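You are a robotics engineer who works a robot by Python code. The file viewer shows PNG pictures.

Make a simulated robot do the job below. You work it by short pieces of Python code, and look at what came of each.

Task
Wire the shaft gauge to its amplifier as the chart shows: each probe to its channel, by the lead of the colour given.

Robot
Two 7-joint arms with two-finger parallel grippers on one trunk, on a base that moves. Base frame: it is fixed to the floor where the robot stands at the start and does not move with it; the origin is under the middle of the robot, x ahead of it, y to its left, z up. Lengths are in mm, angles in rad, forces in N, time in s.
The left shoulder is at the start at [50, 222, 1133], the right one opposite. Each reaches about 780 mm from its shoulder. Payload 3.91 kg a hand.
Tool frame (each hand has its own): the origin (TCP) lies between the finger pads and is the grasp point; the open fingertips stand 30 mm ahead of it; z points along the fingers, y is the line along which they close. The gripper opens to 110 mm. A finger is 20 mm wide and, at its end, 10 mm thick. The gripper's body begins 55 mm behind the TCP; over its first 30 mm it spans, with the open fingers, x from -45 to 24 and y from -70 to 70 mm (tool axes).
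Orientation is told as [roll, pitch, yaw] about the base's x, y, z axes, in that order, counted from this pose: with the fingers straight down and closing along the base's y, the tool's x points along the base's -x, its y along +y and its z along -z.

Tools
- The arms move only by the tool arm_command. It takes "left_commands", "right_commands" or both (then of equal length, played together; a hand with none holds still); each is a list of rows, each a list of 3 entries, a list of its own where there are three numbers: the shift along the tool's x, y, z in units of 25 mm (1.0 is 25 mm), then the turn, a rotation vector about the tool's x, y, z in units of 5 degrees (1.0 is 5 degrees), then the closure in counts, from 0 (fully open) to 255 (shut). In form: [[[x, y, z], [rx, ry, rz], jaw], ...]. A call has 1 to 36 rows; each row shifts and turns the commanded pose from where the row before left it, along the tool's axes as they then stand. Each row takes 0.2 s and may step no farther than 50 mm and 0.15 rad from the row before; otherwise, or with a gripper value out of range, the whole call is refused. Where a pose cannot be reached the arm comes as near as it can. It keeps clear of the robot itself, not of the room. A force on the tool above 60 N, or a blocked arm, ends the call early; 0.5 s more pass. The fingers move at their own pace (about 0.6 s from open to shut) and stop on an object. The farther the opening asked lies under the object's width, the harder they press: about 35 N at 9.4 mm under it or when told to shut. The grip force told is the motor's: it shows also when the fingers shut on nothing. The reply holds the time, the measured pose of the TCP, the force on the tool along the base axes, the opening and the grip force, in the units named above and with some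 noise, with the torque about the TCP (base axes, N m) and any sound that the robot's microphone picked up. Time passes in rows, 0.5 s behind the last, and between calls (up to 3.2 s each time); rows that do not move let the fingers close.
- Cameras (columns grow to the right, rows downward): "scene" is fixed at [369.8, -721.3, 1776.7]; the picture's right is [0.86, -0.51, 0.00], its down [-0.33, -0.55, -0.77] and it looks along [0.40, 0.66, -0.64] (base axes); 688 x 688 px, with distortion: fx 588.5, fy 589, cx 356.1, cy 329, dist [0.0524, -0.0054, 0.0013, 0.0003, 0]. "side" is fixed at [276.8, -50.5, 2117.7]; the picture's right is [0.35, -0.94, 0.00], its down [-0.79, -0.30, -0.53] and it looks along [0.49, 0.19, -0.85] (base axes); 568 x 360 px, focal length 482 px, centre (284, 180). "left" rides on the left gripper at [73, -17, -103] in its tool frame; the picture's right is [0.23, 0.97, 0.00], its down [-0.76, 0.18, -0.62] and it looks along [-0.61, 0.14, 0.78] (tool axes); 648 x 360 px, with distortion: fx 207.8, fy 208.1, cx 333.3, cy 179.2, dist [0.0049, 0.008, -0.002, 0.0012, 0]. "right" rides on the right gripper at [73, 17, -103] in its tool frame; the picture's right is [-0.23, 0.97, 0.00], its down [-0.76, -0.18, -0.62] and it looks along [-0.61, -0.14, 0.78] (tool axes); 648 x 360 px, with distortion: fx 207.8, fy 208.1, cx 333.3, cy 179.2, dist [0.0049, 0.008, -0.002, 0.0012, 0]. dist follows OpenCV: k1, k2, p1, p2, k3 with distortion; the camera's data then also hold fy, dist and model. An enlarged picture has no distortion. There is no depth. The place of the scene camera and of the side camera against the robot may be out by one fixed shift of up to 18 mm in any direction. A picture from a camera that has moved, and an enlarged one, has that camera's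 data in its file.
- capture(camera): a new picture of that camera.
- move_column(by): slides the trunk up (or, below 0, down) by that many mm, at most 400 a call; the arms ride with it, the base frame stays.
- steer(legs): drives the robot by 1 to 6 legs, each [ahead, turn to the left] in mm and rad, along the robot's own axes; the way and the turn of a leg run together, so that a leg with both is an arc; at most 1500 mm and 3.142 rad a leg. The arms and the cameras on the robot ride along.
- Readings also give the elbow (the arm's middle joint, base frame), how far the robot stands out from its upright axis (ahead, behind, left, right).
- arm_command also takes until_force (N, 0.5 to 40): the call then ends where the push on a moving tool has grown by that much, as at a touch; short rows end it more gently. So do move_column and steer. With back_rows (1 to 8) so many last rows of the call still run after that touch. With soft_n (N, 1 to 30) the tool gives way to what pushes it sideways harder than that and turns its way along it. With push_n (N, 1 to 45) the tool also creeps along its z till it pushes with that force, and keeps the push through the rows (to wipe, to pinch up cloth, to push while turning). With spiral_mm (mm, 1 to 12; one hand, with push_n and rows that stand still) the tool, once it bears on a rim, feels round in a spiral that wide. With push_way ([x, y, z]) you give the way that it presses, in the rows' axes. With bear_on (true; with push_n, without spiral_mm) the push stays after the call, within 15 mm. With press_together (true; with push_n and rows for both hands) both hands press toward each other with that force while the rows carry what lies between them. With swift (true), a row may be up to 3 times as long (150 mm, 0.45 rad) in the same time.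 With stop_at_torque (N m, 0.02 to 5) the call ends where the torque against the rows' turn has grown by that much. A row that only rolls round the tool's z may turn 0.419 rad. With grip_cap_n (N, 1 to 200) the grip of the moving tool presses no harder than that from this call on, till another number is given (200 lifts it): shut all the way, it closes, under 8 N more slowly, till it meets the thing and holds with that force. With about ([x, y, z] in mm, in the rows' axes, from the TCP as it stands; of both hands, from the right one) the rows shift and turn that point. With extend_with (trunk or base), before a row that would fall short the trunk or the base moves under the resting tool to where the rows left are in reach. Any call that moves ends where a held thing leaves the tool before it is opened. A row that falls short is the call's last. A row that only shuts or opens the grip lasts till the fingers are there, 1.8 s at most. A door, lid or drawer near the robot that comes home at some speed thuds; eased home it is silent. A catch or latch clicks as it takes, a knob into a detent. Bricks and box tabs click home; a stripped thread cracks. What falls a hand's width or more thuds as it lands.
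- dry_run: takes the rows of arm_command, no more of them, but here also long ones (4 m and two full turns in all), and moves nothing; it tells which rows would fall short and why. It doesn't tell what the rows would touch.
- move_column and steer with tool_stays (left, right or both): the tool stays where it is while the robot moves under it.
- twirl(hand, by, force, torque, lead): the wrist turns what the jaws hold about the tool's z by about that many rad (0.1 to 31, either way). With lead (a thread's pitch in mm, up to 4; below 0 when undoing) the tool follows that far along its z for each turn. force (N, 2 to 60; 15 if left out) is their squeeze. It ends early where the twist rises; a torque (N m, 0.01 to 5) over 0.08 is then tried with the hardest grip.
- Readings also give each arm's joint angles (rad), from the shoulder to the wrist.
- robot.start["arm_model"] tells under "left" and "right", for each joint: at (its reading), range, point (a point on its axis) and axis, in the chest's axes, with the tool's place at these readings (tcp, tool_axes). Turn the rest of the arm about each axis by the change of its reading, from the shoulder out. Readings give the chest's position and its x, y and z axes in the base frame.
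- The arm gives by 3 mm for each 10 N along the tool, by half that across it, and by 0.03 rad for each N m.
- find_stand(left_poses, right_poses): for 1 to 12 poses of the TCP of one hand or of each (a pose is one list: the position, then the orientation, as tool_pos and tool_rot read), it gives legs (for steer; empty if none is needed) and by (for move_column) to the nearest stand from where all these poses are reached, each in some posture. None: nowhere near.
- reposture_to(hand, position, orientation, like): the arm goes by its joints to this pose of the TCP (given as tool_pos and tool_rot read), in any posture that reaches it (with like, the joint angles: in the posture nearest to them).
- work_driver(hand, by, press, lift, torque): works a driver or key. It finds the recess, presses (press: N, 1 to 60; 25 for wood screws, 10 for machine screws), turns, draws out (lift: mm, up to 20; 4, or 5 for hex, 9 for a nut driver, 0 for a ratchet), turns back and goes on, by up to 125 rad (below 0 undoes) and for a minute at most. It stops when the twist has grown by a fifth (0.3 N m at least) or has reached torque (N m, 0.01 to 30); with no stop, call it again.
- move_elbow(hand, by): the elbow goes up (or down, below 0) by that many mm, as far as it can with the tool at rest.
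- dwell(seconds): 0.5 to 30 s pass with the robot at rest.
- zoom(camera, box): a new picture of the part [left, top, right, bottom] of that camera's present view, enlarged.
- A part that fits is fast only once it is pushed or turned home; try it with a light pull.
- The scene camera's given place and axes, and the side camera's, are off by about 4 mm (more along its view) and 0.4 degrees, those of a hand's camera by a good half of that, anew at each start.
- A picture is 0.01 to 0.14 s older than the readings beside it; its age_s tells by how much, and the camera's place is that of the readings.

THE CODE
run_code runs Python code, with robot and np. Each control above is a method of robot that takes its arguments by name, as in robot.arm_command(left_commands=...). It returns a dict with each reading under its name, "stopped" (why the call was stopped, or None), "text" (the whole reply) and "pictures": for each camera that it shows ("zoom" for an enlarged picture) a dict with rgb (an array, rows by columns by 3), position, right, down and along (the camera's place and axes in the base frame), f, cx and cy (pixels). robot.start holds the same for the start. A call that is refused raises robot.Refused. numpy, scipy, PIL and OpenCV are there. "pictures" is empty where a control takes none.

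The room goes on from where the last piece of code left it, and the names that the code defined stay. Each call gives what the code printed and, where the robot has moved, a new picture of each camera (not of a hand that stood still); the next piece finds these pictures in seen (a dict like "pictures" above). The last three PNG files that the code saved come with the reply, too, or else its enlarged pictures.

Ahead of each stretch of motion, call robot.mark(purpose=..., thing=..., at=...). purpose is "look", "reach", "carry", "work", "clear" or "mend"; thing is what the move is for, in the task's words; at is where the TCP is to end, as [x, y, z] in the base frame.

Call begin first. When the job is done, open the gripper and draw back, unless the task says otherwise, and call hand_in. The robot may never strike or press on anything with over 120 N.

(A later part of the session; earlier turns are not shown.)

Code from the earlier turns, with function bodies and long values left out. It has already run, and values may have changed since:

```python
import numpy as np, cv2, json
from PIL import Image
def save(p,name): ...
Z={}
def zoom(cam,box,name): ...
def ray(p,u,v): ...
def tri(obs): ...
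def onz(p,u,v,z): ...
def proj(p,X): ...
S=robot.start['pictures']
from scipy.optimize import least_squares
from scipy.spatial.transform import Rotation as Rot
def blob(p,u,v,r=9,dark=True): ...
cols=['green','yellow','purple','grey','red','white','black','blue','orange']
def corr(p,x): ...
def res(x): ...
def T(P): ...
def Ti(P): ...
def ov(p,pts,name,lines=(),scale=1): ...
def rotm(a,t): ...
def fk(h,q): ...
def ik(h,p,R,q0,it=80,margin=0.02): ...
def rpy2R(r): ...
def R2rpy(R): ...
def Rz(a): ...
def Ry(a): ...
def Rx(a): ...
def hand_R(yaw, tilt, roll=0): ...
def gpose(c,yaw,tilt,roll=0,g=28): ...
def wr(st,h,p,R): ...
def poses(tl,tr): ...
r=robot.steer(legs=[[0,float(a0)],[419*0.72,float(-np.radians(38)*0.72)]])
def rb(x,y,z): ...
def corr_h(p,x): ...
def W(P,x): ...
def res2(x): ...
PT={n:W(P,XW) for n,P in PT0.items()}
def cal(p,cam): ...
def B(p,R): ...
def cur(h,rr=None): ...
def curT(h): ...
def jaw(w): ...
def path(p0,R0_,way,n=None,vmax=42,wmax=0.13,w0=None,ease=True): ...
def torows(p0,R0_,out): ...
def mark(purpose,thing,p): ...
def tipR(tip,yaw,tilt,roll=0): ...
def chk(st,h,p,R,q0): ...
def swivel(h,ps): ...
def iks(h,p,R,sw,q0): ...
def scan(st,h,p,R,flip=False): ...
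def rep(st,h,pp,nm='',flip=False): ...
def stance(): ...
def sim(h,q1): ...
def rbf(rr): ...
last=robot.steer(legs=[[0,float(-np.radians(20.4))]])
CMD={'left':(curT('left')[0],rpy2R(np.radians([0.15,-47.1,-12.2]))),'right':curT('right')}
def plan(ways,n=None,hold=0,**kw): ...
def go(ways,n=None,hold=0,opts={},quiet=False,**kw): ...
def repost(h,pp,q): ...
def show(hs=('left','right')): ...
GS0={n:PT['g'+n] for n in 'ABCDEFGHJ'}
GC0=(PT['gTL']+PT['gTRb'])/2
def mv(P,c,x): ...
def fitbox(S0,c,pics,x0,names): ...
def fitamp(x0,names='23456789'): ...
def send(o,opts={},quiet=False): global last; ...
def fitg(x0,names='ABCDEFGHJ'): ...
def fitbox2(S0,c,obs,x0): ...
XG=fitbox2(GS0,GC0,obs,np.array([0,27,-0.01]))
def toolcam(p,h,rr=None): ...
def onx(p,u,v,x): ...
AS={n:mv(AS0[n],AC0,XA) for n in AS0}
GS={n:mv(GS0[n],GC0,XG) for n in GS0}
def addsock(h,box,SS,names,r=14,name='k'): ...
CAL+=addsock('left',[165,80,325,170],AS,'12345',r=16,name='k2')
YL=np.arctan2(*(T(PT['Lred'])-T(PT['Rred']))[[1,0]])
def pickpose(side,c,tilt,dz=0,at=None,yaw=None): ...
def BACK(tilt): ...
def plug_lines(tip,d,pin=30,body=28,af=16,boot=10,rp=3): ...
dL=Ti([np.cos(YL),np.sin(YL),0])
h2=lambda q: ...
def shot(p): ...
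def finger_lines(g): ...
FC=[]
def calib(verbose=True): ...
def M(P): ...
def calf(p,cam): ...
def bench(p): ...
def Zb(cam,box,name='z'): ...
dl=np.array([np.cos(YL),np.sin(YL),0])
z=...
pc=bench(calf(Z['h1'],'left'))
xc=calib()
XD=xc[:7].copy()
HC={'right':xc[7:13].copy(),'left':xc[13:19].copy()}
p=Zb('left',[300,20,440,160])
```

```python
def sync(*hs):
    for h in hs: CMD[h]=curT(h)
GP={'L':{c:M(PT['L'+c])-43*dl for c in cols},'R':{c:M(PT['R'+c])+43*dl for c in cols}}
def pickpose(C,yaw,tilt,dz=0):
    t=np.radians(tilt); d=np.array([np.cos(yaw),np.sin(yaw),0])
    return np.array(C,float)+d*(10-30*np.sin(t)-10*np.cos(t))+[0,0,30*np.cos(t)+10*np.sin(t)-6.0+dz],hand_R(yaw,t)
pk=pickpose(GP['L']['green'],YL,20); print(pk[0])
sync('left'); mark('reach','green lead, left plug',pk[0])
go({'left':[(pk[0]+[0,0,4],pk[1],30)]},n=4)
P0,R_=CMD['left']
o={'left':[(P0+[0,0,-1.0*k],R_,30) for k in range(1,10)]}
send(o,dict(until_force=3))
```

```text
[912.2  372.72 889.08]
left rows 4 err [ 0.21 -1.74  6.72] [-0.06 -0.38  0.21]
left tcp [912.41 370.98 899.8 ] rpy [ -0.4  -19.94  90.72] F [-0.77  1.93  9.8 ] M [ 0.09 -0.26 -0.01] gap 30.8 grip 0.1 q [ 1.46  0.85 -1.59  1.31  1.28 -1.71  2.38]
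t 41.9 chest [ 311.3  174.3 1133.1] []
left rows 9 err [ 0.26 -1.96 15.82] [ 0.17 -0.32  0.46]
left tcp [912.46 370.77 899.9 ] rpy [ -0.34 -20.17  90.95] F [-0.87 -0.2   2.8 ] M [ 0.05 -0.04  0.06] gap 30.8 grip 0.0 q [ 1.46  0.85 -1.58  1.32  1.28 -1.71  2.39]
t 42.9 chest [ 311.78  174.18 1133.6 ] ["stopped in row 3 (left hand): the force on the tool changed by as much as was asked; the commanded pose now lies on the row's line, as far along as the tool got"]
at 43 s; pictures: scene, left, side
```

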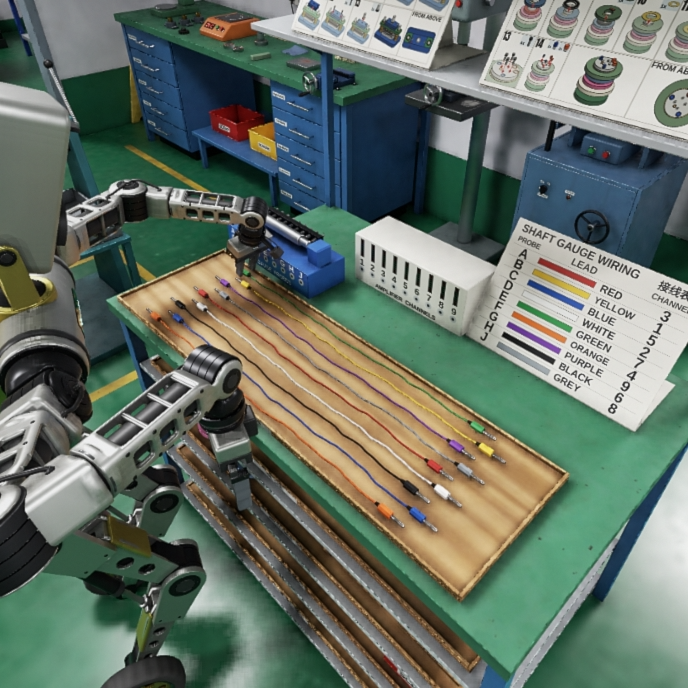

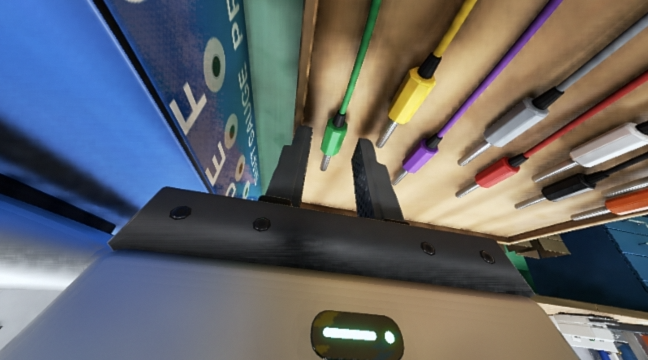

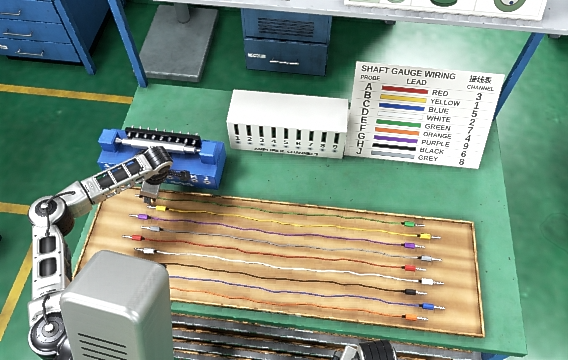

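```python
p=Zb('left',[270,70,400,200]); 
P,R=curT('left')
ls=[(P+R@np.array(a),P+R@np.array(b)) for a,b in finger_lines(30.8)]
ov(p,[],'o.png',plug_lines(M(PT['Lgreen']),dl,pin=30,body=26,af=14)+ls,scale=2)
p2=Zb('scene',[220,245,280,305]); ov(p2,[],'o2.png',ls,scale=1.3)
```

```text
at 43 s; pictures: o.png, o2.png
```

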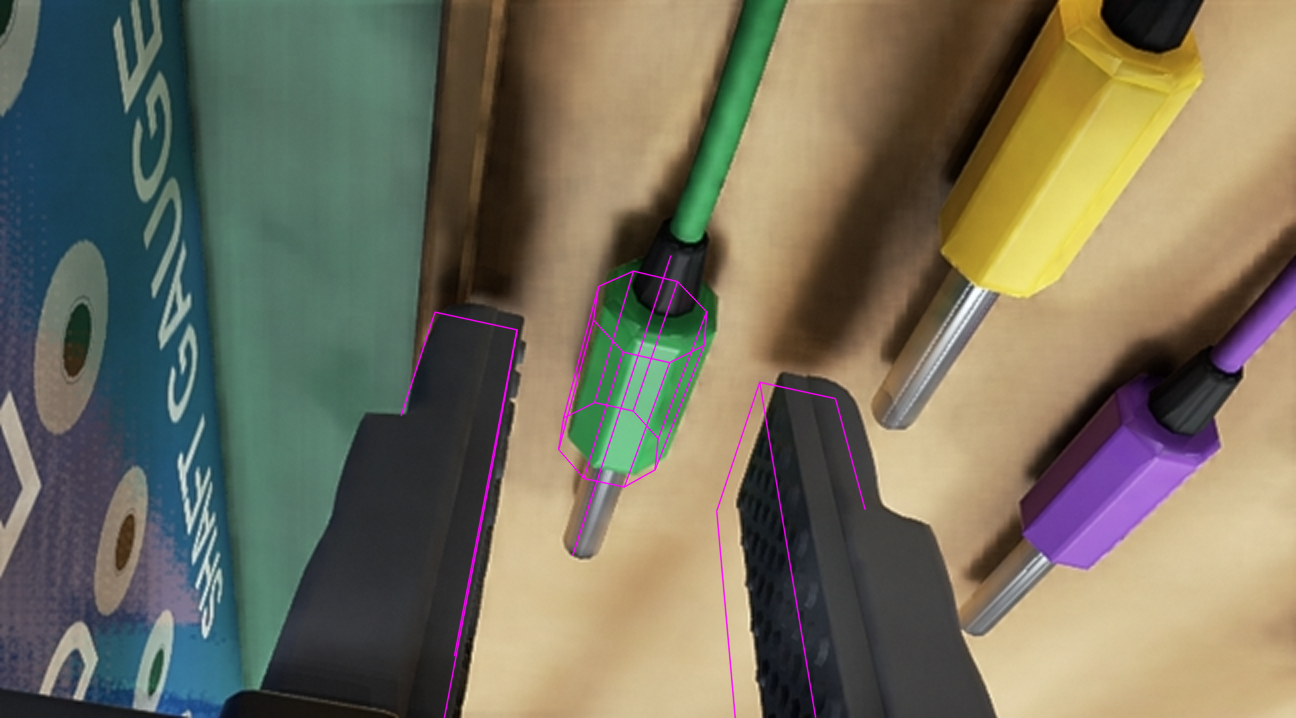

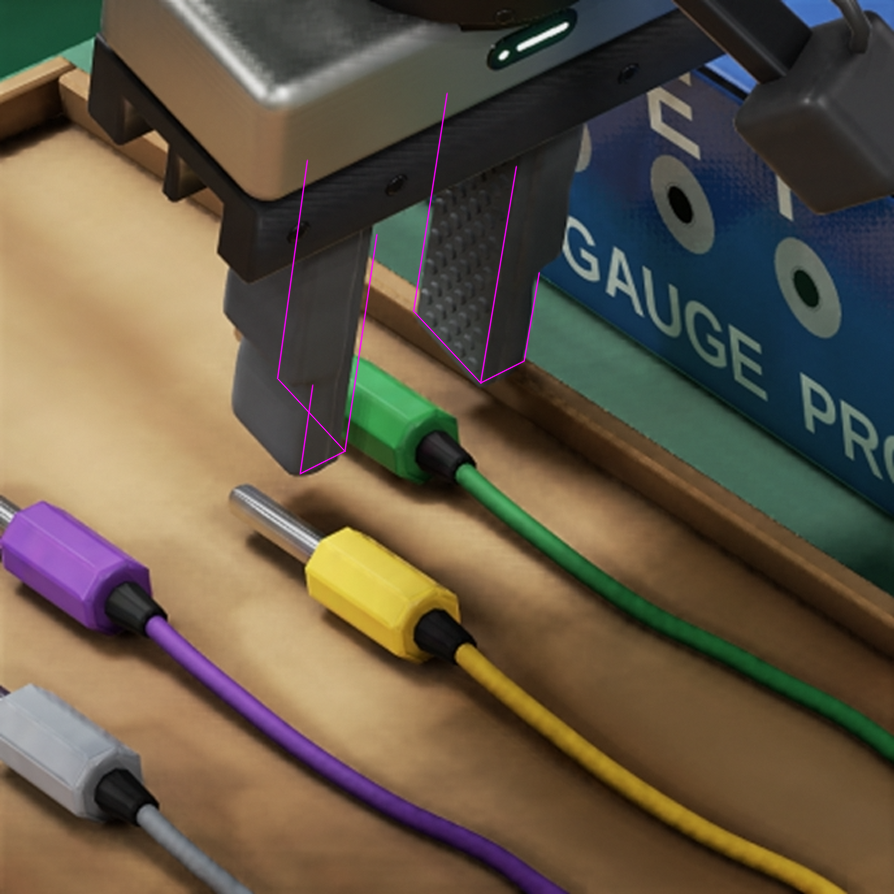

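```python
c=robot.capture(camera='left'); print([k for k in c], c['text'][:300])
np.set_printoptions(precision=4)
for nm,pp,rr,h in [('start',S['left'],robot.start,'left'),('last-own',last['pictures'].get('left'),last,'left'),('seen',seen['left'],last,'left'),('cap',c['pictures']['left'],last,'left'),('r1',Z['r1'],r,'right'),('l1',Z['l1'],r,'left'),('startR',S['right'],robot.start,'right')]:
    if pp is None: print(nm,'none'); continue
    q=toolcam(pp,h,rr); print(nm,q['position'],q['right'],q['down'],q['along'],pp['age_s'])
np.set_printoptions(precision=2)
```

```text
['stopped', 'text', 'taken', 'pictures'] taken
start [  71.9179  -17.7239 -104.2178] [0.2271 0.9738 0.0006] [-0.7621  0.1782 -0.6225] [-0.6063  0.141   0.7825] 0.038
last-own none
seen [  73.9382  -15.975  -103.5533] [ 0.2273  0.9739 -0.0003] [-0.7604  0.1772 -0.6247] [-0.6084  0.1421  0.7808] 0.039
cap [  73.9382  -15.975  -103.5533] [ 0.2273  0.9739 -0.0003] [-0.7604  0.1772 -0.6247] [-0.6084  0.1421  0.7808] 0.039
r1 [  72.3957   14.9341 -103.6   ] [-0.2279  0.9737 -0.0015] [-0.7613 -0.1792 -0.6232] [-0.6071 -0.1409  0.782 ] 0.013
l1 [  74.3051  -17.3022 -104.1571] [ 0.2264  0.9741 -0.0008] [-0.7622  0.1766 -0.6228] [-0.6064  0.1416  0.7824] 0.047
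startR [  73.1313   17.0536 -102.9732] [-0.227   0.9739  0.0014] [-0.7611 -0.1765 -0.6242] [-0.6077 -0.1428  0.7813] 0.037
at 43 s; pictures: none, as the robot has not moved
```

```python
def nomcam(p,h):
    s=1 if h=='left' else -1; q=dict(p)
    al=np.array([-0.6071,0.1415*s,0.7819]); al/=np.linalg.norm(al); rt=np.array([al[1],-al[0],0]); rt*=np.sign(rt[1])/np.linalg.norm(rt)
    q.update(position=np.array([73.,-17*s,-103]),right=rt,down=np.cross(al,rt),along=al); return q
FC=[(h,nomcam(p_,h),sx,sy,g,q,s) for h,p_,sx,sy,g,q,s in FC]
for sx,sy,q in [(1,-1,(524,317)),(1,1,(781,375)),(-1,1,(737,502))]: FC.append(('left',nomcam(Z['z'] if False else robot.zoom(camera='left',box=[270,70,400,200])['pictures']['zoom'],'left'),sx,sy,30.8,h2(q),1.0))
LOOSE=set()
def calib(verbose=True):
    keys=sorted({shot(c[1]) for c in CAL})
    def rs(x):
        hc={'right':x[7:13],'left':x[13:19]};r=[];pe=dict(zip(keys,x[22:].reshape(-1,6)))
        for h,p,P,q,s in CAL: r+=list((proj(corr(corr_h(p,hc[h]),pe[shot(p)]),W(P,x))[0]-q)/s)
        for h,p,sx,sy,g,q,s in FC: r+=list((proj(corr_h(p,hc[h]),[sx*(10+x[19]),sy*(g/2+x[20]),30+x[21]])[0]-q)/s)
        r+=list(x[19:22]/[0.7,0.7,0.7])
        r+=list(x[:3]/5)+list(x[3:6]/[0.001,0.001,0.003])+[x[6]/0.003]
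        for h in hc: r+=list(hc[h][:3]/2)+list(hc[h][3:]/0.004)
        for k in keys: r+=list(pe[k][:3]/0.9)+list(pe[k][3:]/0.0015)
        return np.array(r)
    n=22+6*len(keys); s=least_squares(rs,np.zeros(n),x_scale=np.r_[1,1,1,.001,.001,.001,.001,[1,1,1,.001,.001,.001]*2,1,1,1,[1,1,1,.001,.001,.001]*len(keys)],loss='soft_l1',f_scale=1.5)
    sd=np.sqrt(np.diag(np.linalg.inv(s.jac.T@s.jac)))
    if verbose:
        print('cost',s.cost,len(s.fun)); print('map',T(s.x[:3]),np.degrees(s.x[3:6]),s.x[6],'sd',sd[:3],'finger',s.x[19:22])
        for h,i in (('right',7),('left',13)): print(h,s.x[i:i+3],np.degrees(s.x[i+3:i+6]),'sd',sd[i:i+3],np.degrees(sd[i+3:i+6]))
        for k,v in zip(keys,s.x[22:].reshape(-1,6)): print(np.array(k),T(v[:3]),np.degrees(T(v[3:])))
        print(s.fun[2*len(CAL):2*len(CAL)+2*len(FC)].reshape(-1,2).T.round(1))
    return s.x
xc=calib()
zoom('right',[215,100,465,215],'fr')
```

```text
cost 34.26083039284837 164
map [0.01 0.46 0.58] [-0.02 -0.02  0.01] 0.001100653973945134 sd [0.85 1.29 1.02] finger [-0.28  0.87 -0.34]
right [-0.24 -0.93 -0.89] [-0.27  0.05 -0.06] sd [1.52 1.3  1.34] [0.15 0.12 0.11]
left [0.74 0.1  3.14] [ 0.01 -0.15 -0.07] sd [0.28 0.54 0.91] [0.14 0.1  0.08]
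[ 109.  724. 1192.] [0.4  0.13 0.7 ] [-0.01 -0.06  0.13]
[ 557.   25. 1145.] [-0.25 -0.07  0.02] [ 0.   -0.03  0.01]
[ 830.  373. 1018.] [ 0.72  1.87 -0.95] [ 0.05  0.02 -0.04]
[ 841.  481. 1002.] [-1.08 -2.77  0.11] [-0.04  0.04 -0.02]
[[-0.1  0.3 -0.7  0.3 -0.8 -0.8 -0.4  0.3  0.6]
 [ 0.6 -0.3  0.3  1.6 -0.1  1.7  0.  -1.1 -0.9]]
at 43 s; pictures: fr.png
```

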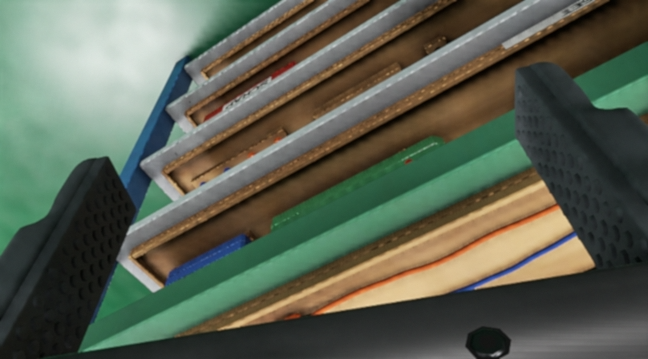

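```python
for sx,sy,q in [(1,-1,(107,156)),(-1,-1,(136,212)),(1,1,(516,69)),(-1,1,(516,139))]: FC.append(('right',nomcam(Z['fr'],'right'),sx,sy,109.8,np.array(q,float),1.2))
xc=calib(False); XD=xc[:7].copy(); HC={'right':xc[7:13].copy(),'left':xc[13:19].copy()}; print(HC,xc[19:22])
GP={'L':{c:M(PT['L'+c])-43*dl for c in cols},'R':{c:M(PT['R'+c])+43*dl for c in cols}}
pk=pickpose(GP['L']['green'],YL,20); print(pk[0])
sync('left'); P0,R_=CMD['left']; R_=pk[1]
mark('reach','green lead, left plug',pk[0])
P1=P0+[-0.9,1.0,1.0]
o={'left':[(P1,R_,21),(P1,R_,21)]+[(P1+[0,0,-z],R_,21) for z in (3,6,8,9.5,10.5,11.5,12.5,13.5,14.5,15.5,16.5)]}
send(o,dict(until_force=4))
```

```text
{'right': array([-0.51, -0.37,  0.61, -0.  ,  0.  , -0.  ]), 'left': array([ 0.66,  0.09,  3.02,  0.  , -0.  , -0.  ])} [-0.18  0.9  -0.37]
[911.91 371.16 890.51]
left rows 13 err [-0.73 -0.5   4.4 ] [-0.18  0.05 -0.03]
left tcp [910.83 371.26 888.8 ] rpy [  0.06 -19.82  90.32] F [-0.15  0.24  1.1 ] M [-0.01 -0.02 -0.02] gap 20.9 grip 0.1 q [ 1.44  0.85 -1.58  1.32  1.28 -1.7   2.38]
t 45.4 chest [ 312.02  174.33 1133.6 ] ["stopped in row 10 (left hand): the force on the tool changed by as much as was asked; the commanded pose now lies on the row's line, as far along as the tool got"]
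at 45 s; pictures: scene, left, side
```

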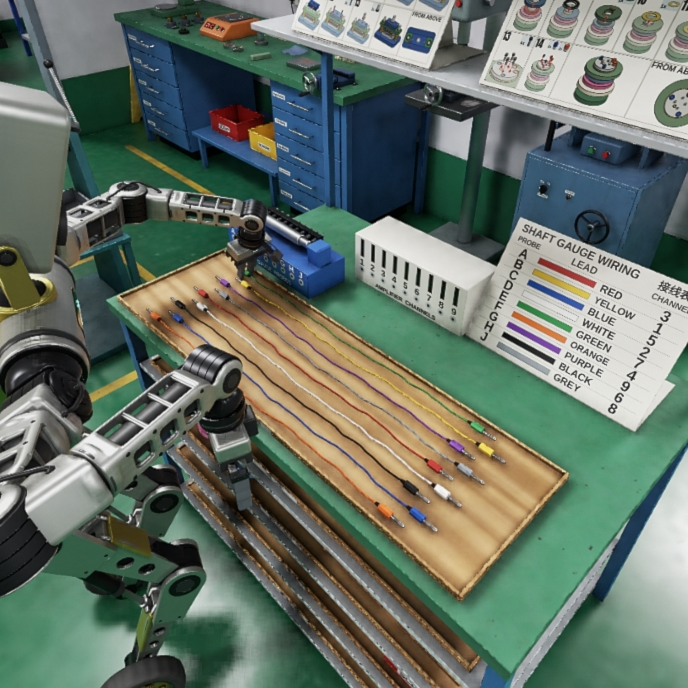

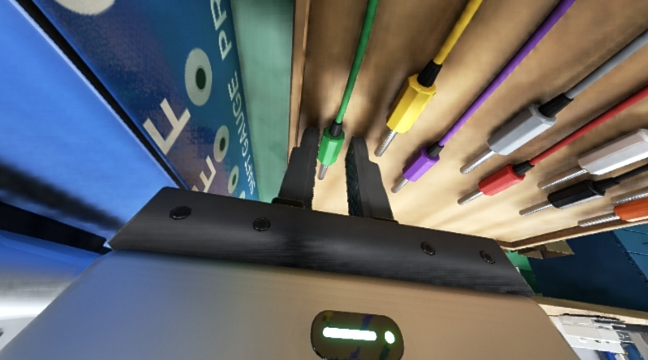

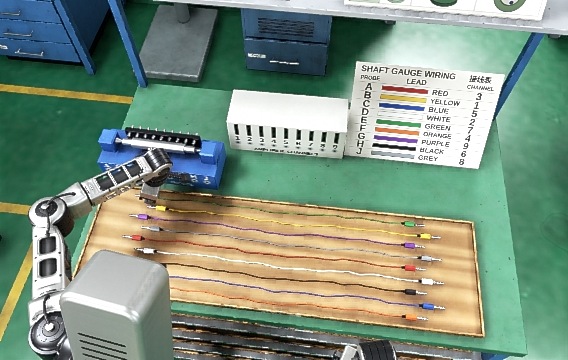

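```python
P0,R_=CMD['left']
mark('reach','green lead, left plug',P0)
send({'left':[(P0+[0.4,0,0.3],R_,0)]*3})
def Zt(h,box,name='z'):
    z=robot.zoom(camera=h,box=[int(b) for b in box]); Z[name]=z['pictures']['zoom']; return corr_h(nomcam(Z[name],h),HC[h])
def plug_lines_t(tip,d,pin=30,body=26,af=14,boot=11):
    d=d/np.linalg.norm(d); s=np.array([0,1.,0]); s=s-d*(s@d); s/=np.linalg.norm(s); w=np.cross(d,s)
    L=[];r=af/2/np.cos(np.pi/8)
    ring=[r*(np.cos(a)*s+np.sin(a)*w) for a in np.pi/8+np.arange(8)*np.pi/4]
    for i in range(8):
        a,b=ring[i],ring[(i+1)%8]
        L+=[(tip-d*pin+a,tip-d*pin+b),(tip-d*(pin+body)+a,tip-d*(pin+body)+b),(tip-d*pin+a,tip-d*(pin+body)+a)]
    L.append((tip,tip-d*(pin+body+boot)))
    return L
def nomplug(tilt,above=6.8):
    t=np.radians(tilt); d=np.array([-np.cos(t),0,np.sin(t)]); dn=np.array([np.sin(t),0,np.cos(t)])
    C=d*(30*np.sin(t)+10*np.cos(t)-10)+dn*(30*np.cos(t)+10*np.sin(t)-above)
    return C+43*d,d
p=Zt('left',[275,100,385,190]); tip,d=nomplug(20)
ov(p,[],'o.png',plug_lines_t(tip,d),scale=2)
```

```text
left rows 3 err [0.01 0.   0.3 ] [ 0.06 -0.05 -0.54]
left tcp [911.25 371.27 889.4 ] rpy [  0.   -19.88  89.8 ] F [-0.46 -0.2  -0.2 ] M [ 0.02 -0.   -0.02] gap 12.8 grip 35.3 q [ 1.44  0.85 -1.58  1.32  1.27 -1.69  2.37]
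t 46.4 chest [ 312.02  174.33 1133.7 ] []
at 46 s; pictures: scene, left, side, o.png
```

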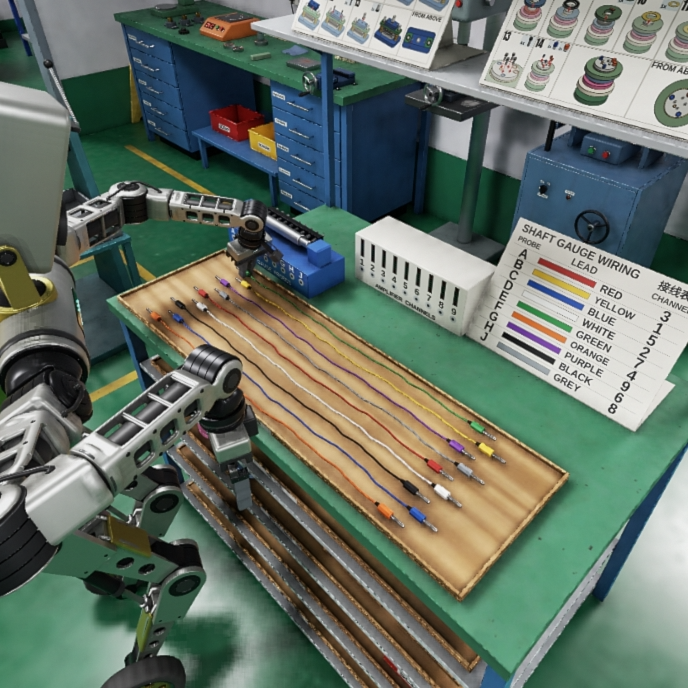

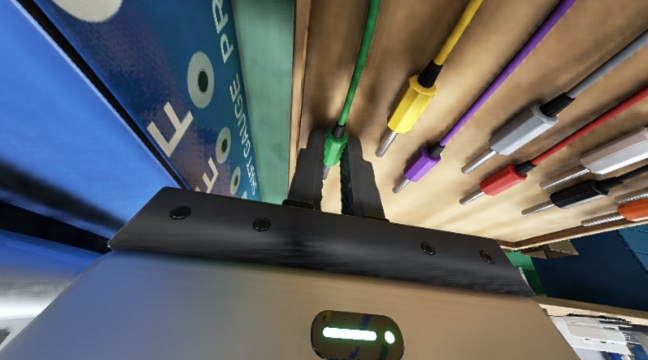

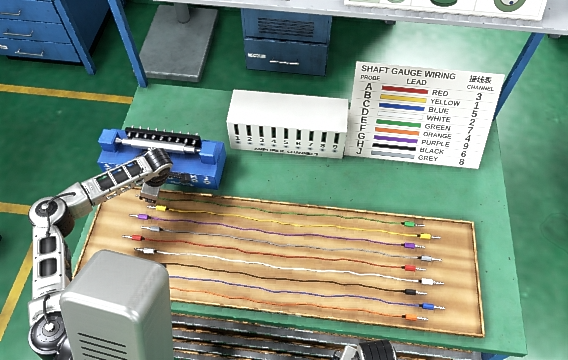

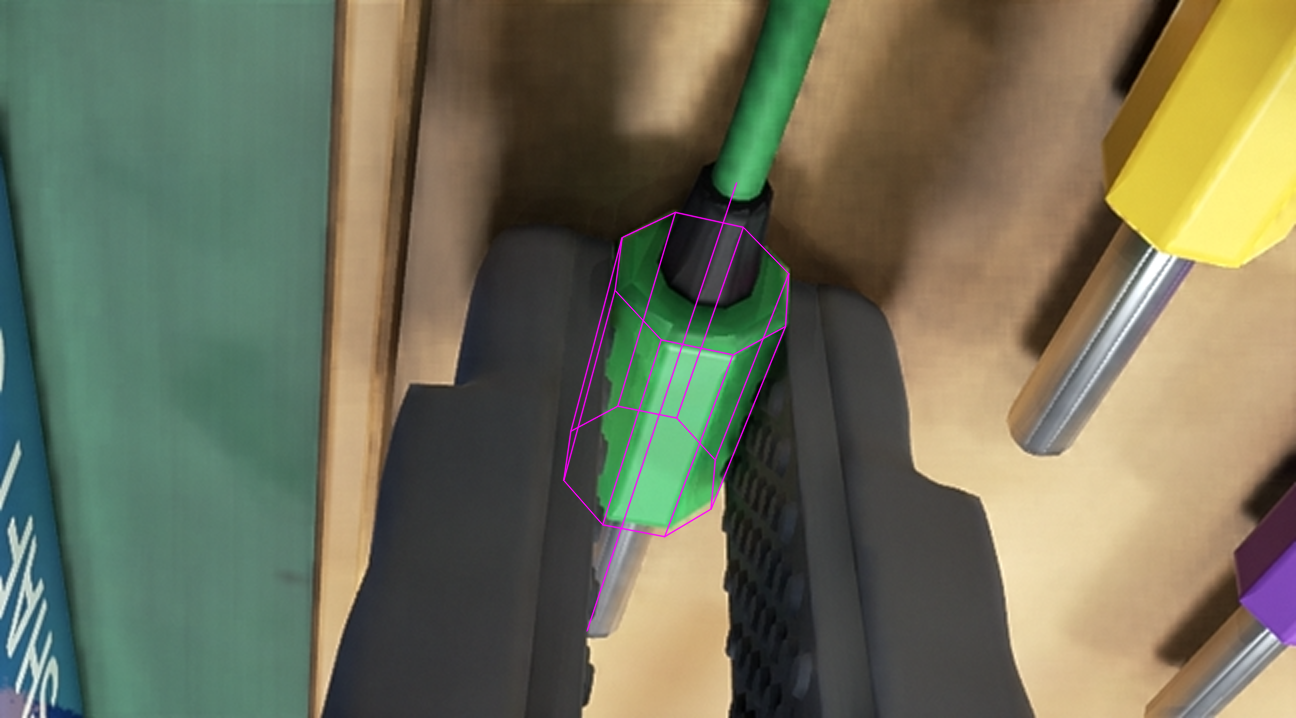

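```python
def refit_g(names='ABCDEFGHJ'):
    global XG,GS
    p1=cal(robot.zoom(camera='scene',box=[200,180,350,330])['pictures']['zoom'],'scene')
    XG=fitbox(GS0,GC0,[(p1,8)],XG,names); GS={n:mv(GS0[n],GC0,XG) for n in GS0}
refit_g('FGHJ') if False else None
def sock(n): return M(GS[n]) if n in GS else M(AS[n])
def nyaw(n):
    d=(M(GS['A'])-M(GS['J'])) if n in GS else (M(AS['1'])-M(AS['9'])); return np.arctan2(-d[0],d[1])
def inspose(n,tip,d,dist,roll=0,at=None):
    """tool pose that puts the pin's tip (tool frame tip,d) dist mm before socket n"""
    t=np.arctan2(d[2],-d[0]); yw=nyaw(n); R=hand_R(yw,t,np.radians(roll)); ax=np.array([np.cos(yw),np.sin(yw),0])
    return (sock(n) if at is None else at)-ax*dist-R@tip,R
HELD={'left':nomplug(20)}
pre=inspose('E',*HELD['left'],12); print(pre[0],np.degrees(nyaw('E')))
sync('left'); P0,R_=CMD['left']
mark('carry','green lead, left plug to probe E',pre[0])
go({'left':[(P0+[-1,-1,20],hand_R(np.radians(86),np.radians(20)),0),(np.array([903,368,918.]),hand_R(np.radians(40),np.radians(20)),0),(*pre,0)]})
p=Zt('left',[215,95,445,215]); P,R=curT('left')
ov(p,[R.T@(sock(n)-P) for n in 'BCDEFGH'],'o.png',plug_lines_t(*HELD['left']),scale=2)
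```

```text
[907.34 366.88 915.69] -1.2474832236780682
left rows 14 err [2.02 0.42 0.51] [ 0.    0.   -0.05]
left tcp [909.36 367.3  916.2 ] rpy [  0.  -20.   -1.3] F [ 0.15 -0.65 -0.5 ] M [ 0.01 -0.    0.01] gap 12.8 grip 34.9 q [ 1.45  1.17 -1.55  1.71  1.24 -1.26  0.91]
t 49.6 chest [ 311.1   174.35 1135.2 ] []
at 50 s; pictures: scene, left, side, o.png
```

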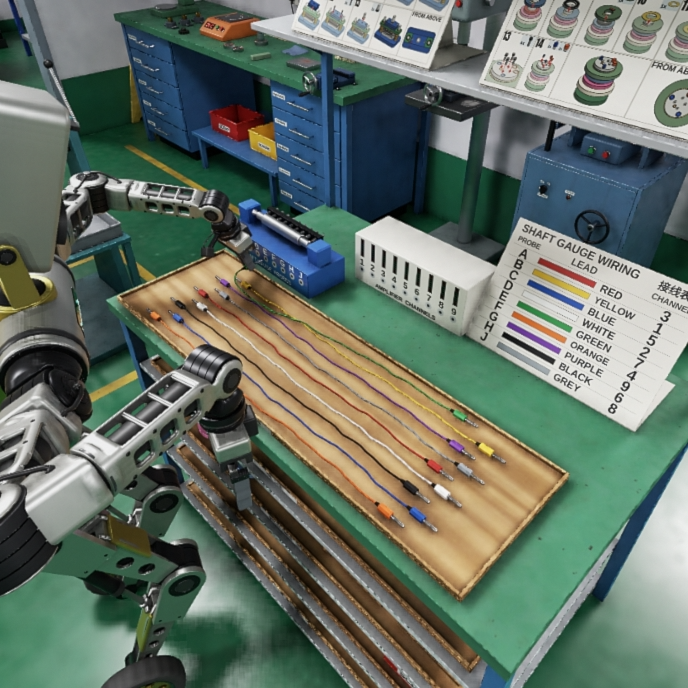

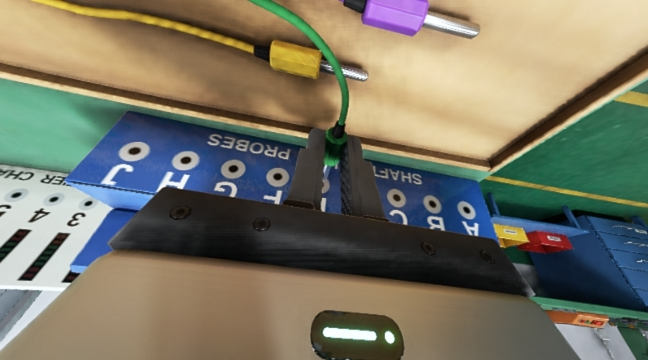

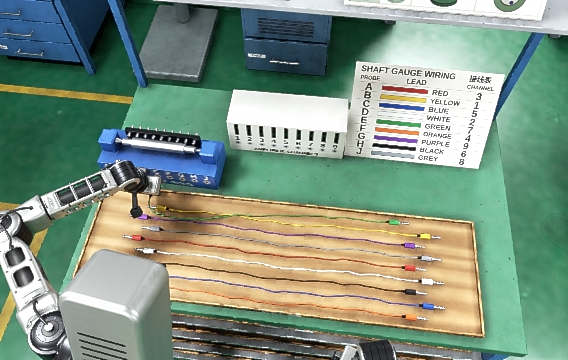

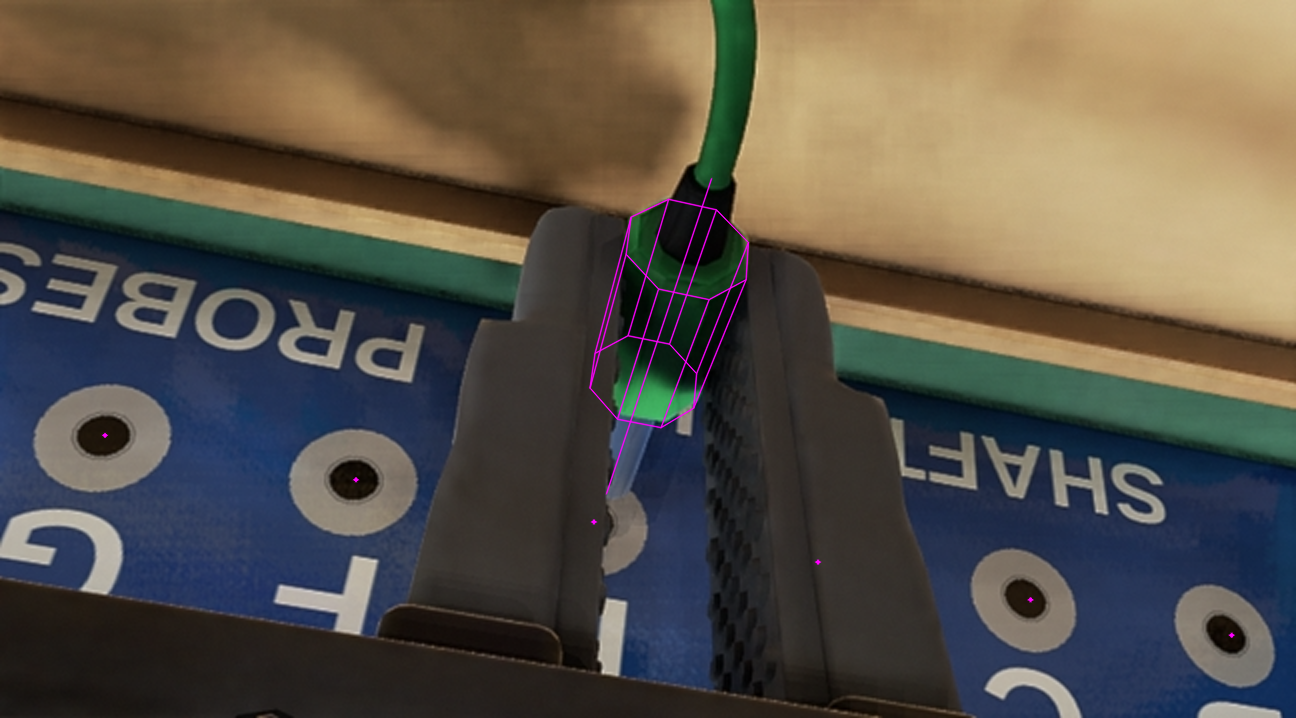

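```python
def disc(p,q,rad):
    """centre of the dark disc near pixel q; rad = expected radius in px"""
    g=cv2.cvtColor(np.asarray(p['rgb']).astype(np.uint8),cv2.COLOR_RGB2GRAY).astype(np.float32); g=cv2.GaussianBlur(g,(0,0),0.8)
    r=int(rad*2.6); u0,v0=int(round(q[0])),int(round(q[1]))
    if u0<r or v0<r or u0+r>=g.shape[1] or v0+r>=g.shape[0]: return None
    w=g[v0-r:v0+r+1,u0-r:u0+r+1]; yy,xx=np.mgrid[-r:r+1,-r:r+1]; rr=np.hypot(xx,yy)
    lo=np.percentile(w[rr<rad*1.2],8); hi=np.percentile(w[rr<rad*2.2],80)
    if hi-lo<25: return None
    n,lab,st,ce=cv2.connectedComponentsWithStats((w<lo+0.4*(hi-lo)).astype(np.uint8))
    best=None
    for k in range(1,n):
        x,y,ww,hh,a=st[k]
        if x==0 or y==0 or x+ww==2*r+1 or y+hh==2*r+1: continue
        if not 0.3<a/(np.pi*rad*rad)<1.9: continue
        cn=max(cv2.findContours((lab==k).astype(np.uint8),cv2.RETR_EXTERNAL,cv2.CHAIN_APPROX_NONE)[0],key=len)
        if len(cn)<8: continue
        (ex,ey),(e1,e2),_=cv2.fitEllipse(cn); fill=cv2.contourArea(cn)/(np.pi*e1*e2/4)
        if fill<0.93: continue
        dd=np.hypot(ex-r,ey-r)
        if best is None or dd<best[0]: best=(dd,np.array([u0-r+ex,v0-r+ey]))
    return None if best is None else best[1]
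PLUGGED=set()
def locate(h,target,skip=''):
    P,R=curT(h); names=[n for n in (GS if target in GS else AS) if n not in PLUGGED and n!=target and n not in skip]
    full=corr_h(nomcam(seen[h],h),HC[h]); obs=[]
    pts={n:R.T@(sock(n)-P) for n in names}; px={n:proj(full,pts[n])[0] for n in names}
    todo=[n for n in sorted(names,key=lambda n:px[n][0]) if 8<px[n][0]<640 and 8<px[n][1]<350]; tiles=[]
    while todo:
        grp=[n for n in todo if px[n][0]<px[todo[0]][0]+110 and abs(px[n][1]-px[todo[0]][1])<50]; todo=[n for n in todo if n not in grp]
        c=np.mean([[min(px[n][i] for n in grp),max(px[n][i] for n in grp)] for i in (0,1)],1); x0=np.clip(c[0]-81,0,648-162); y0=np.clip(c[1]-45,0,360-90)
        p=Zt(h,[x0,y0,x0+162,y0+90]); im=np.ascontiguousarray(p['rgb']).copy()
        for n in grp:
            q=proj(p,pts[n])[0]; rad=p['f']*3.7/((pts[n]-p['position'])@p['along']); b=disc(p,q,rad)
            if b is not None: obs.append((p,n,b)); cv2.circle(im,tuple(int(round(x)) for x in b),2,(0,255,0),-1)
        tiles.append(im)
    tg=R.T@(sock(target)-P)
    def f(x):
        Rr=Rot.from_rotvec(x[3:]).as_matrix()
        return np.r_[np.concatenate([(proj(p,tg+Rr@(pts[n]-tg)+x[:3])[0]-b)/0.7 for p,n,b in obs]+[[]]),x[:3]/2.0,x[3:]/0.003]
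    s=least_squares(f,np.zeros(6),x_scale=[1,1,1,.003,.003,.003],loss='soft_l1',f_scale=1.5); sd=np.sqrt(np.diag(R@np.linalg.inv(s.jac.T@s.jac)[:3,:3]@R.T))
    print(h,'sockets used',''.join(n for _,n,_ in obs),'shift(bench)',R@s.x[:3],'sd',sd,'res',np.abs(s.fun[:-6]).reshape(-1,2).max(1).round(1))
    return tg+s.x[:3],tiles
def sil(p,tip,d,im,scale,col=(255,0,255)):
    s=np.array([0,1.,0]); s=s-d*(s@d); s/=np.linalg.norm(s); w=np.cross(d,s); r=7/np.cos(np.pi/8)
    ring=lambda a,r,n,ph=0:[tip-d*a+r*(np.cos(t)*s+np.sin(t)*w) for t in ph+np.arange(n)*2*np.pi/n]
    pin=ring(30,2.9,24)+sum([ring(2.9-2.9*np.sin(e),2.9*np.cos(e),24) for e in np.linspace(0,1.5,6)],[])
    body=ring(30,r-1,8,np.pi/8)+ring(31,r,8,np.pi/8)+ring(55,r,8,np.pi/8)+ring(56,r-1,8,np.pi/8)
    for pts in (pin,body):
        hull=cv2.convexHull((((proj(p,pts)+0.5)*scale-0.5)*16).astype(np.int32)); cv2.polylines(im,[hull],True,col,1,cv2.LINE_AA,4)
def view(h,tg=None,name='o.png',held=None,scale=2):
    tip,d=held or HELD[h]; c=proj(corr_h(nomcam(seen[h],h),HC[h]),tip-d*18)[0]
    p=Zt(h,[c[0]-60,c[1]-38,c[0]+60,c[1]+30]); im=cv2.resize(np.ascontiguousarray(p['rgb']),None,fx=scale,fy=scale,interpolation=cv2.INTER_CUBIC)
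    im=(255*(im/255.)**0.65).astype(np.uint8); sil(p,tip,d,im,scale)
    if tg is not None: cv2.circle(im,tuple(int(round((x+0.5)*scale-0.5)) for x in proj(p,tg)[0]),3,(0,255,255),-1)
    Image.fromarray(im[:,im.shape[1]//2-330:im.shape[1]//2+330]).save(name); return p
def miss(h,tg):
    P,R=curT(h); tip,d=HELD[h]; e=R@(tg-tip); ax=R@d; print('gap',(e@ax).round(2),'miss',e-ax*(e@ax)); return e@ax,e-ax*(e@ax)
tg,tiles=locate('left','E'); miss('left',tg); view('left',tg)
Image.fromarray(np.concatenate(tiles,0)).save('t.png')
```

```text
left sockets used JHGFCBA shift(bench) [ 0.78 -0.4  -0.29] sd [0.1  0.1  0.08] res [0.1 0.3 0.3 0.4 0.2 0.5 0.5]
gap 10.78 miss [-0.02 -0.79 -0.8 ]
at 50 s; pictures: o.png, t.png
```

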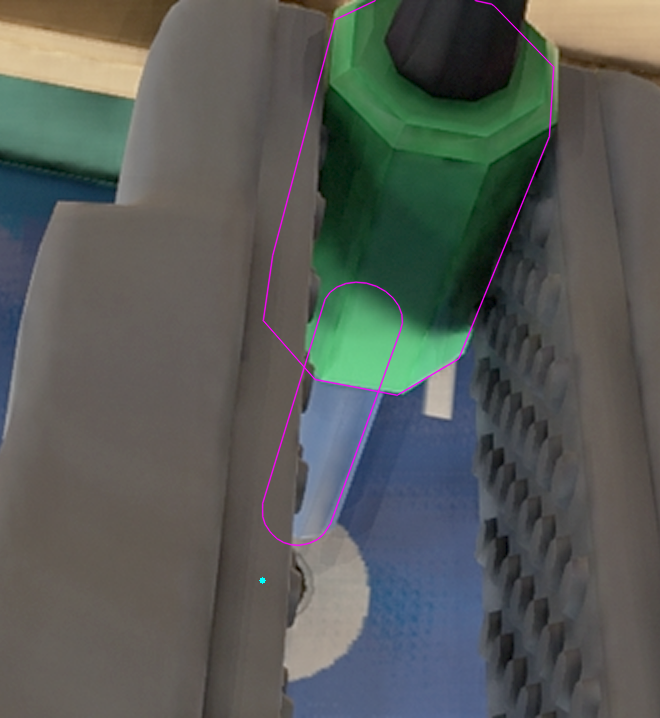

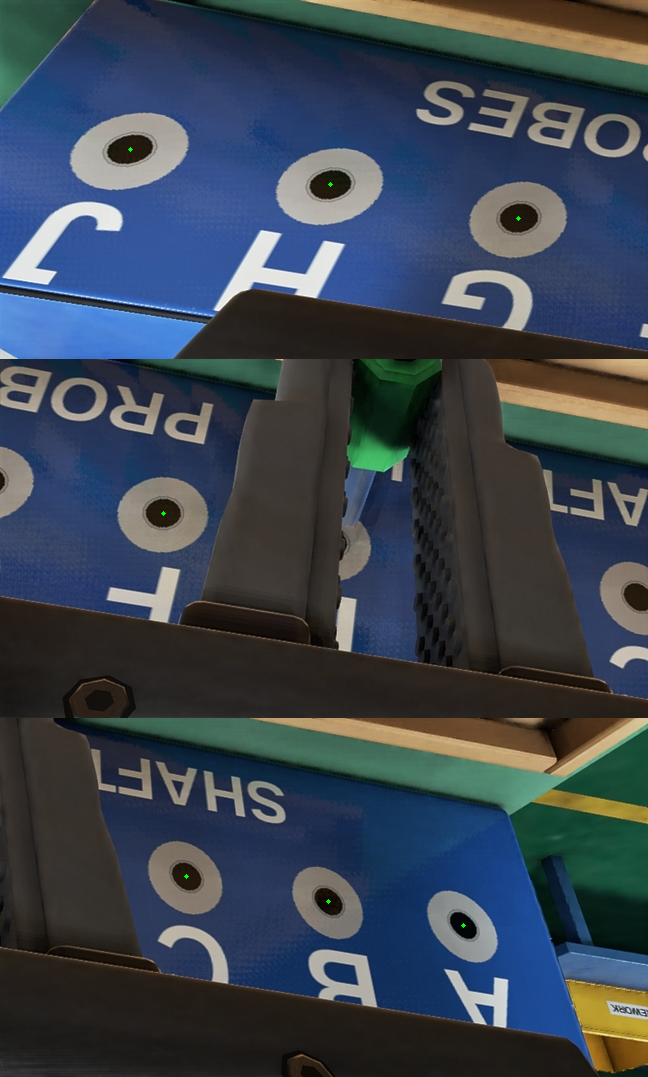

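```python
def push_in(h,gap,ms,F=15,extra=8,**opts):
    sync(h); P0,R_=CMD[h]; ax=R_@HELD[h][1]; L=gap+30+extra
    ds=[min(gap*0.4,gap-3),gap-1.5]+list(np.arange(gap+2,L,4.5))+[L]
    o={h:[(P0+ms+ax*x,R_,0) for x in ds]}
    send(o,dict(until_force=F,**opts)); dep=(curT(h)[0]-P0)@ax-gap; print('depth',dep.round(1),'lateral',curT(h)[0]-P0-ms-ax*(dep+gap)); return dep
gap,ms=miss('left',tg); ms=ms+[0,-0.2,0.15]
mark('work','green lead, left plug into probe E',curT('left')[0]+[gap+30,0,0])
push_in('left',gap,ms)
view('left')
```

```text
gap 10.78 miss [-0.02 -0.79 -0.8 ]
left rows 11 err [-18.71   0.38   1.55] [ 0.01  0.46 -0.11]
left tcp [939.4  365.58 917.1 ] rpy [  0.   -19.54  -1.42] F [-1.35 -0.49  1.4 ] M [ 0.01 -0.12  0.  ] gap 12.8 grip 35.3 q [ 1.47  1.09 -1.57  1.55  1.28 -1.24  0.82]
t 52.1 chest [ 311.76  174.5  1137.4 ] ["stopped in row 10 (left hand): the force on the tool changed by as much as was asked; the commanded pose now lies on the row's line, as far along as the tool got"]
depth 19.3 lateral [-0.01 -0.05  1.55]
at 52 s; pictures: scene, left, side, o.png
```

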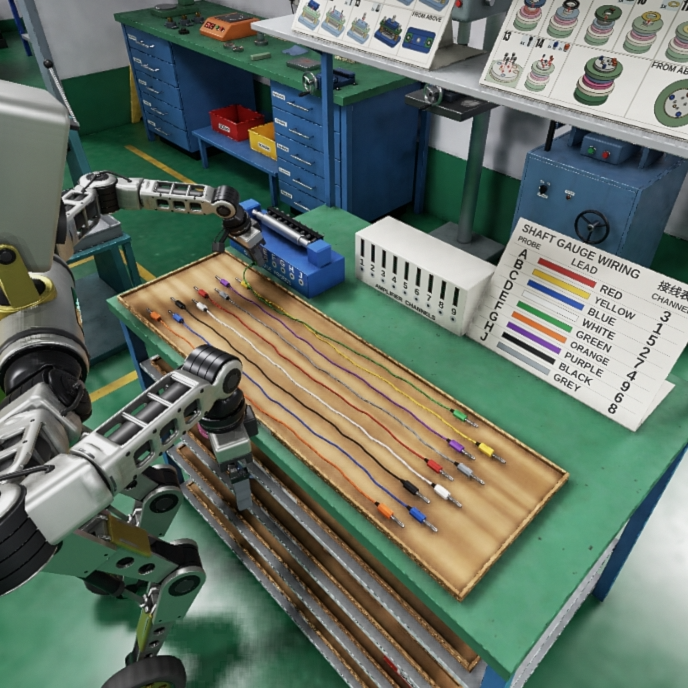

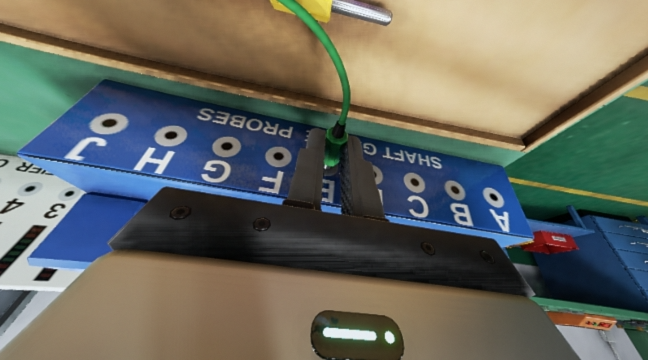

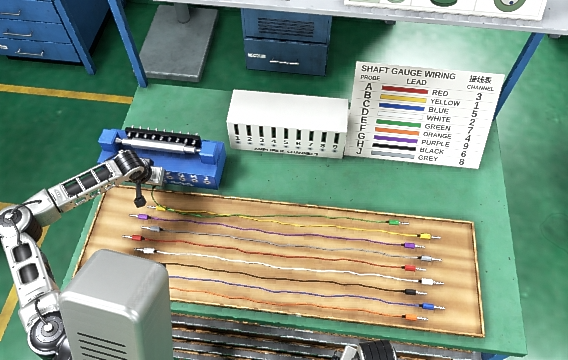

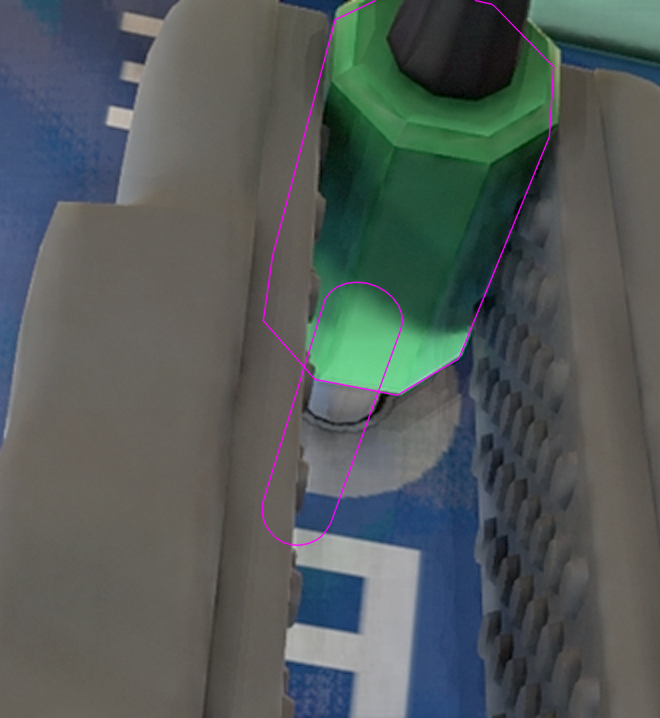

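```python
tg,tiles=locate('left','E'); miss('left',tg)
sync('left'); P0,R_=CMD['left']; ax=R_@HELD['left'][1]
mark('work','green lead, left plug home in probe E',P0+ax*10)
send({'left':[(P0+ax*x,R_,0) for x in np.arange(3,31,3)]},dict(until_force=25))
seen['left']=robot.capture(camera='left')['pictures']['left']
tg,tiles=locate('left','E'); miss('left',tg); view('left')
```

```text
left sockets used JHGFCBA shift(bench) [ 0.12 -0.58  0.07] sd [0.07 0.09 0.07] res [0.1 0.6 0.2 0.3 0.2 0.6 0.4]
gap -19.73 miss [-0.01  0.12 -1.07]
left rows 10 err [-18.93   0.12   0.84] [ 0.29  0.74 -0.02]
left tcp [950.46 364.96 917.7 ] rpy [  0.29 -18.79  -1.53] F [-6.35 -0.73  2.1 ] M [-0.04  0.06 -0.03] gap 12.7 grip 35.5 q [ 1.46  1.06 -1.55  1.48  1.29 -1.26  0.78]
t 54.4 chest [ 311.32  174.4  1137.4 ] ['heard: snap', "stopped in row 9 (left hand): the force on the tool changed by as much as was asked; the commanded pose now lies on the row's line, as far along as the tool got"]
left sockets used JHGFCBA shift(bench) [ 0.64 -0.91  1.25] sd [0.06 0.09 0.06] res [0.2 0.5 0.3 0.4 0.4 0.7 0.4]
gap -29.97 miss [-0.01  0.04 -0.29]
at 54 s; pictures: scene, left, side, o.png
```

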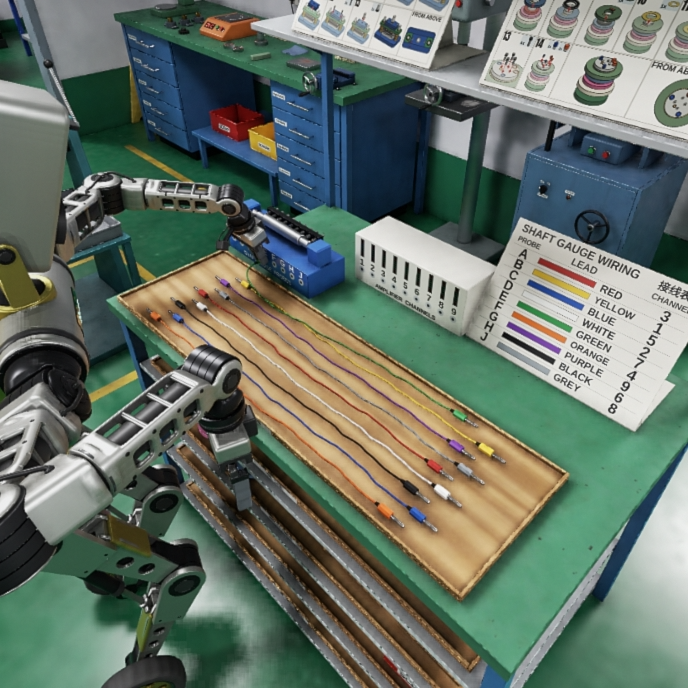

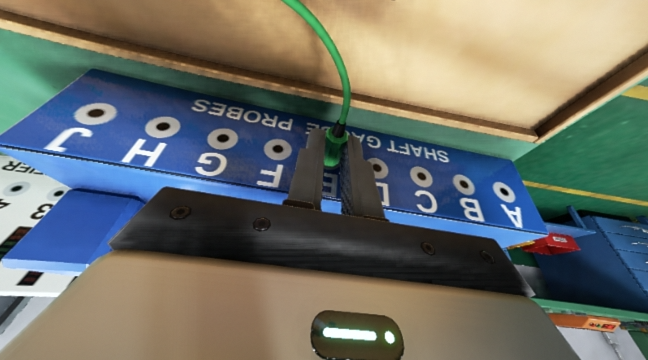

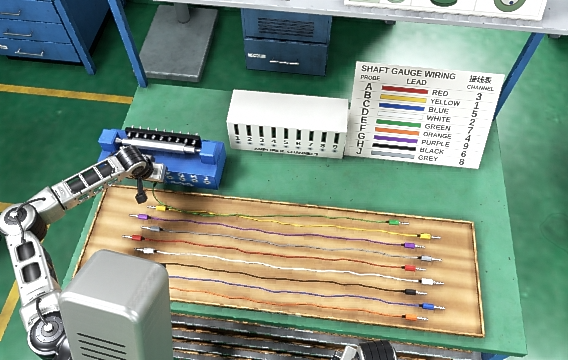

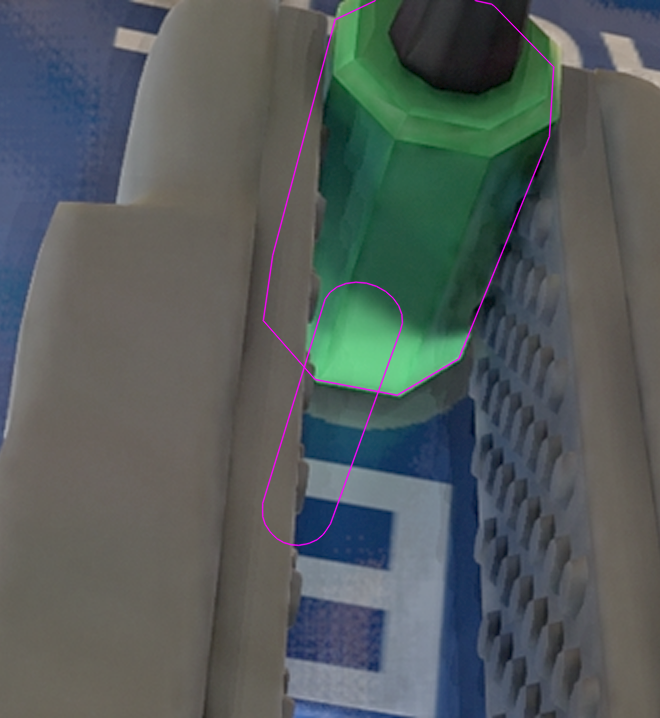

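```python
def pull(h,thing,back=6.5):
    sync(h); P0,R_=CMD[h]; ax=R_@HELD[h][1]; f0=T(last[h+'_wrist_force'])@ax
    mark('work',thing+' (light pull)',P0)
    send({h:[(P0-ax*x,R_,0) for x in (back/2,back,back,back)]},quiet=True)
    f=T(last[h+'_wrist_force'])@ax; mvd=(curT(h)[0]-P0)@ax
    print('pull: force before',f0.round(1),'after',f.round(1),'moved',mvd.round(1),last['stopped'],[l for l in last['text'].split('\n') if 'heard' in l]); return f,mvd
pull('left','green plug in probe E')
```

```text
pull: force before -6.4 after 8.5 moved -2.3 None []
at 55 s; pictures: scene, side
```

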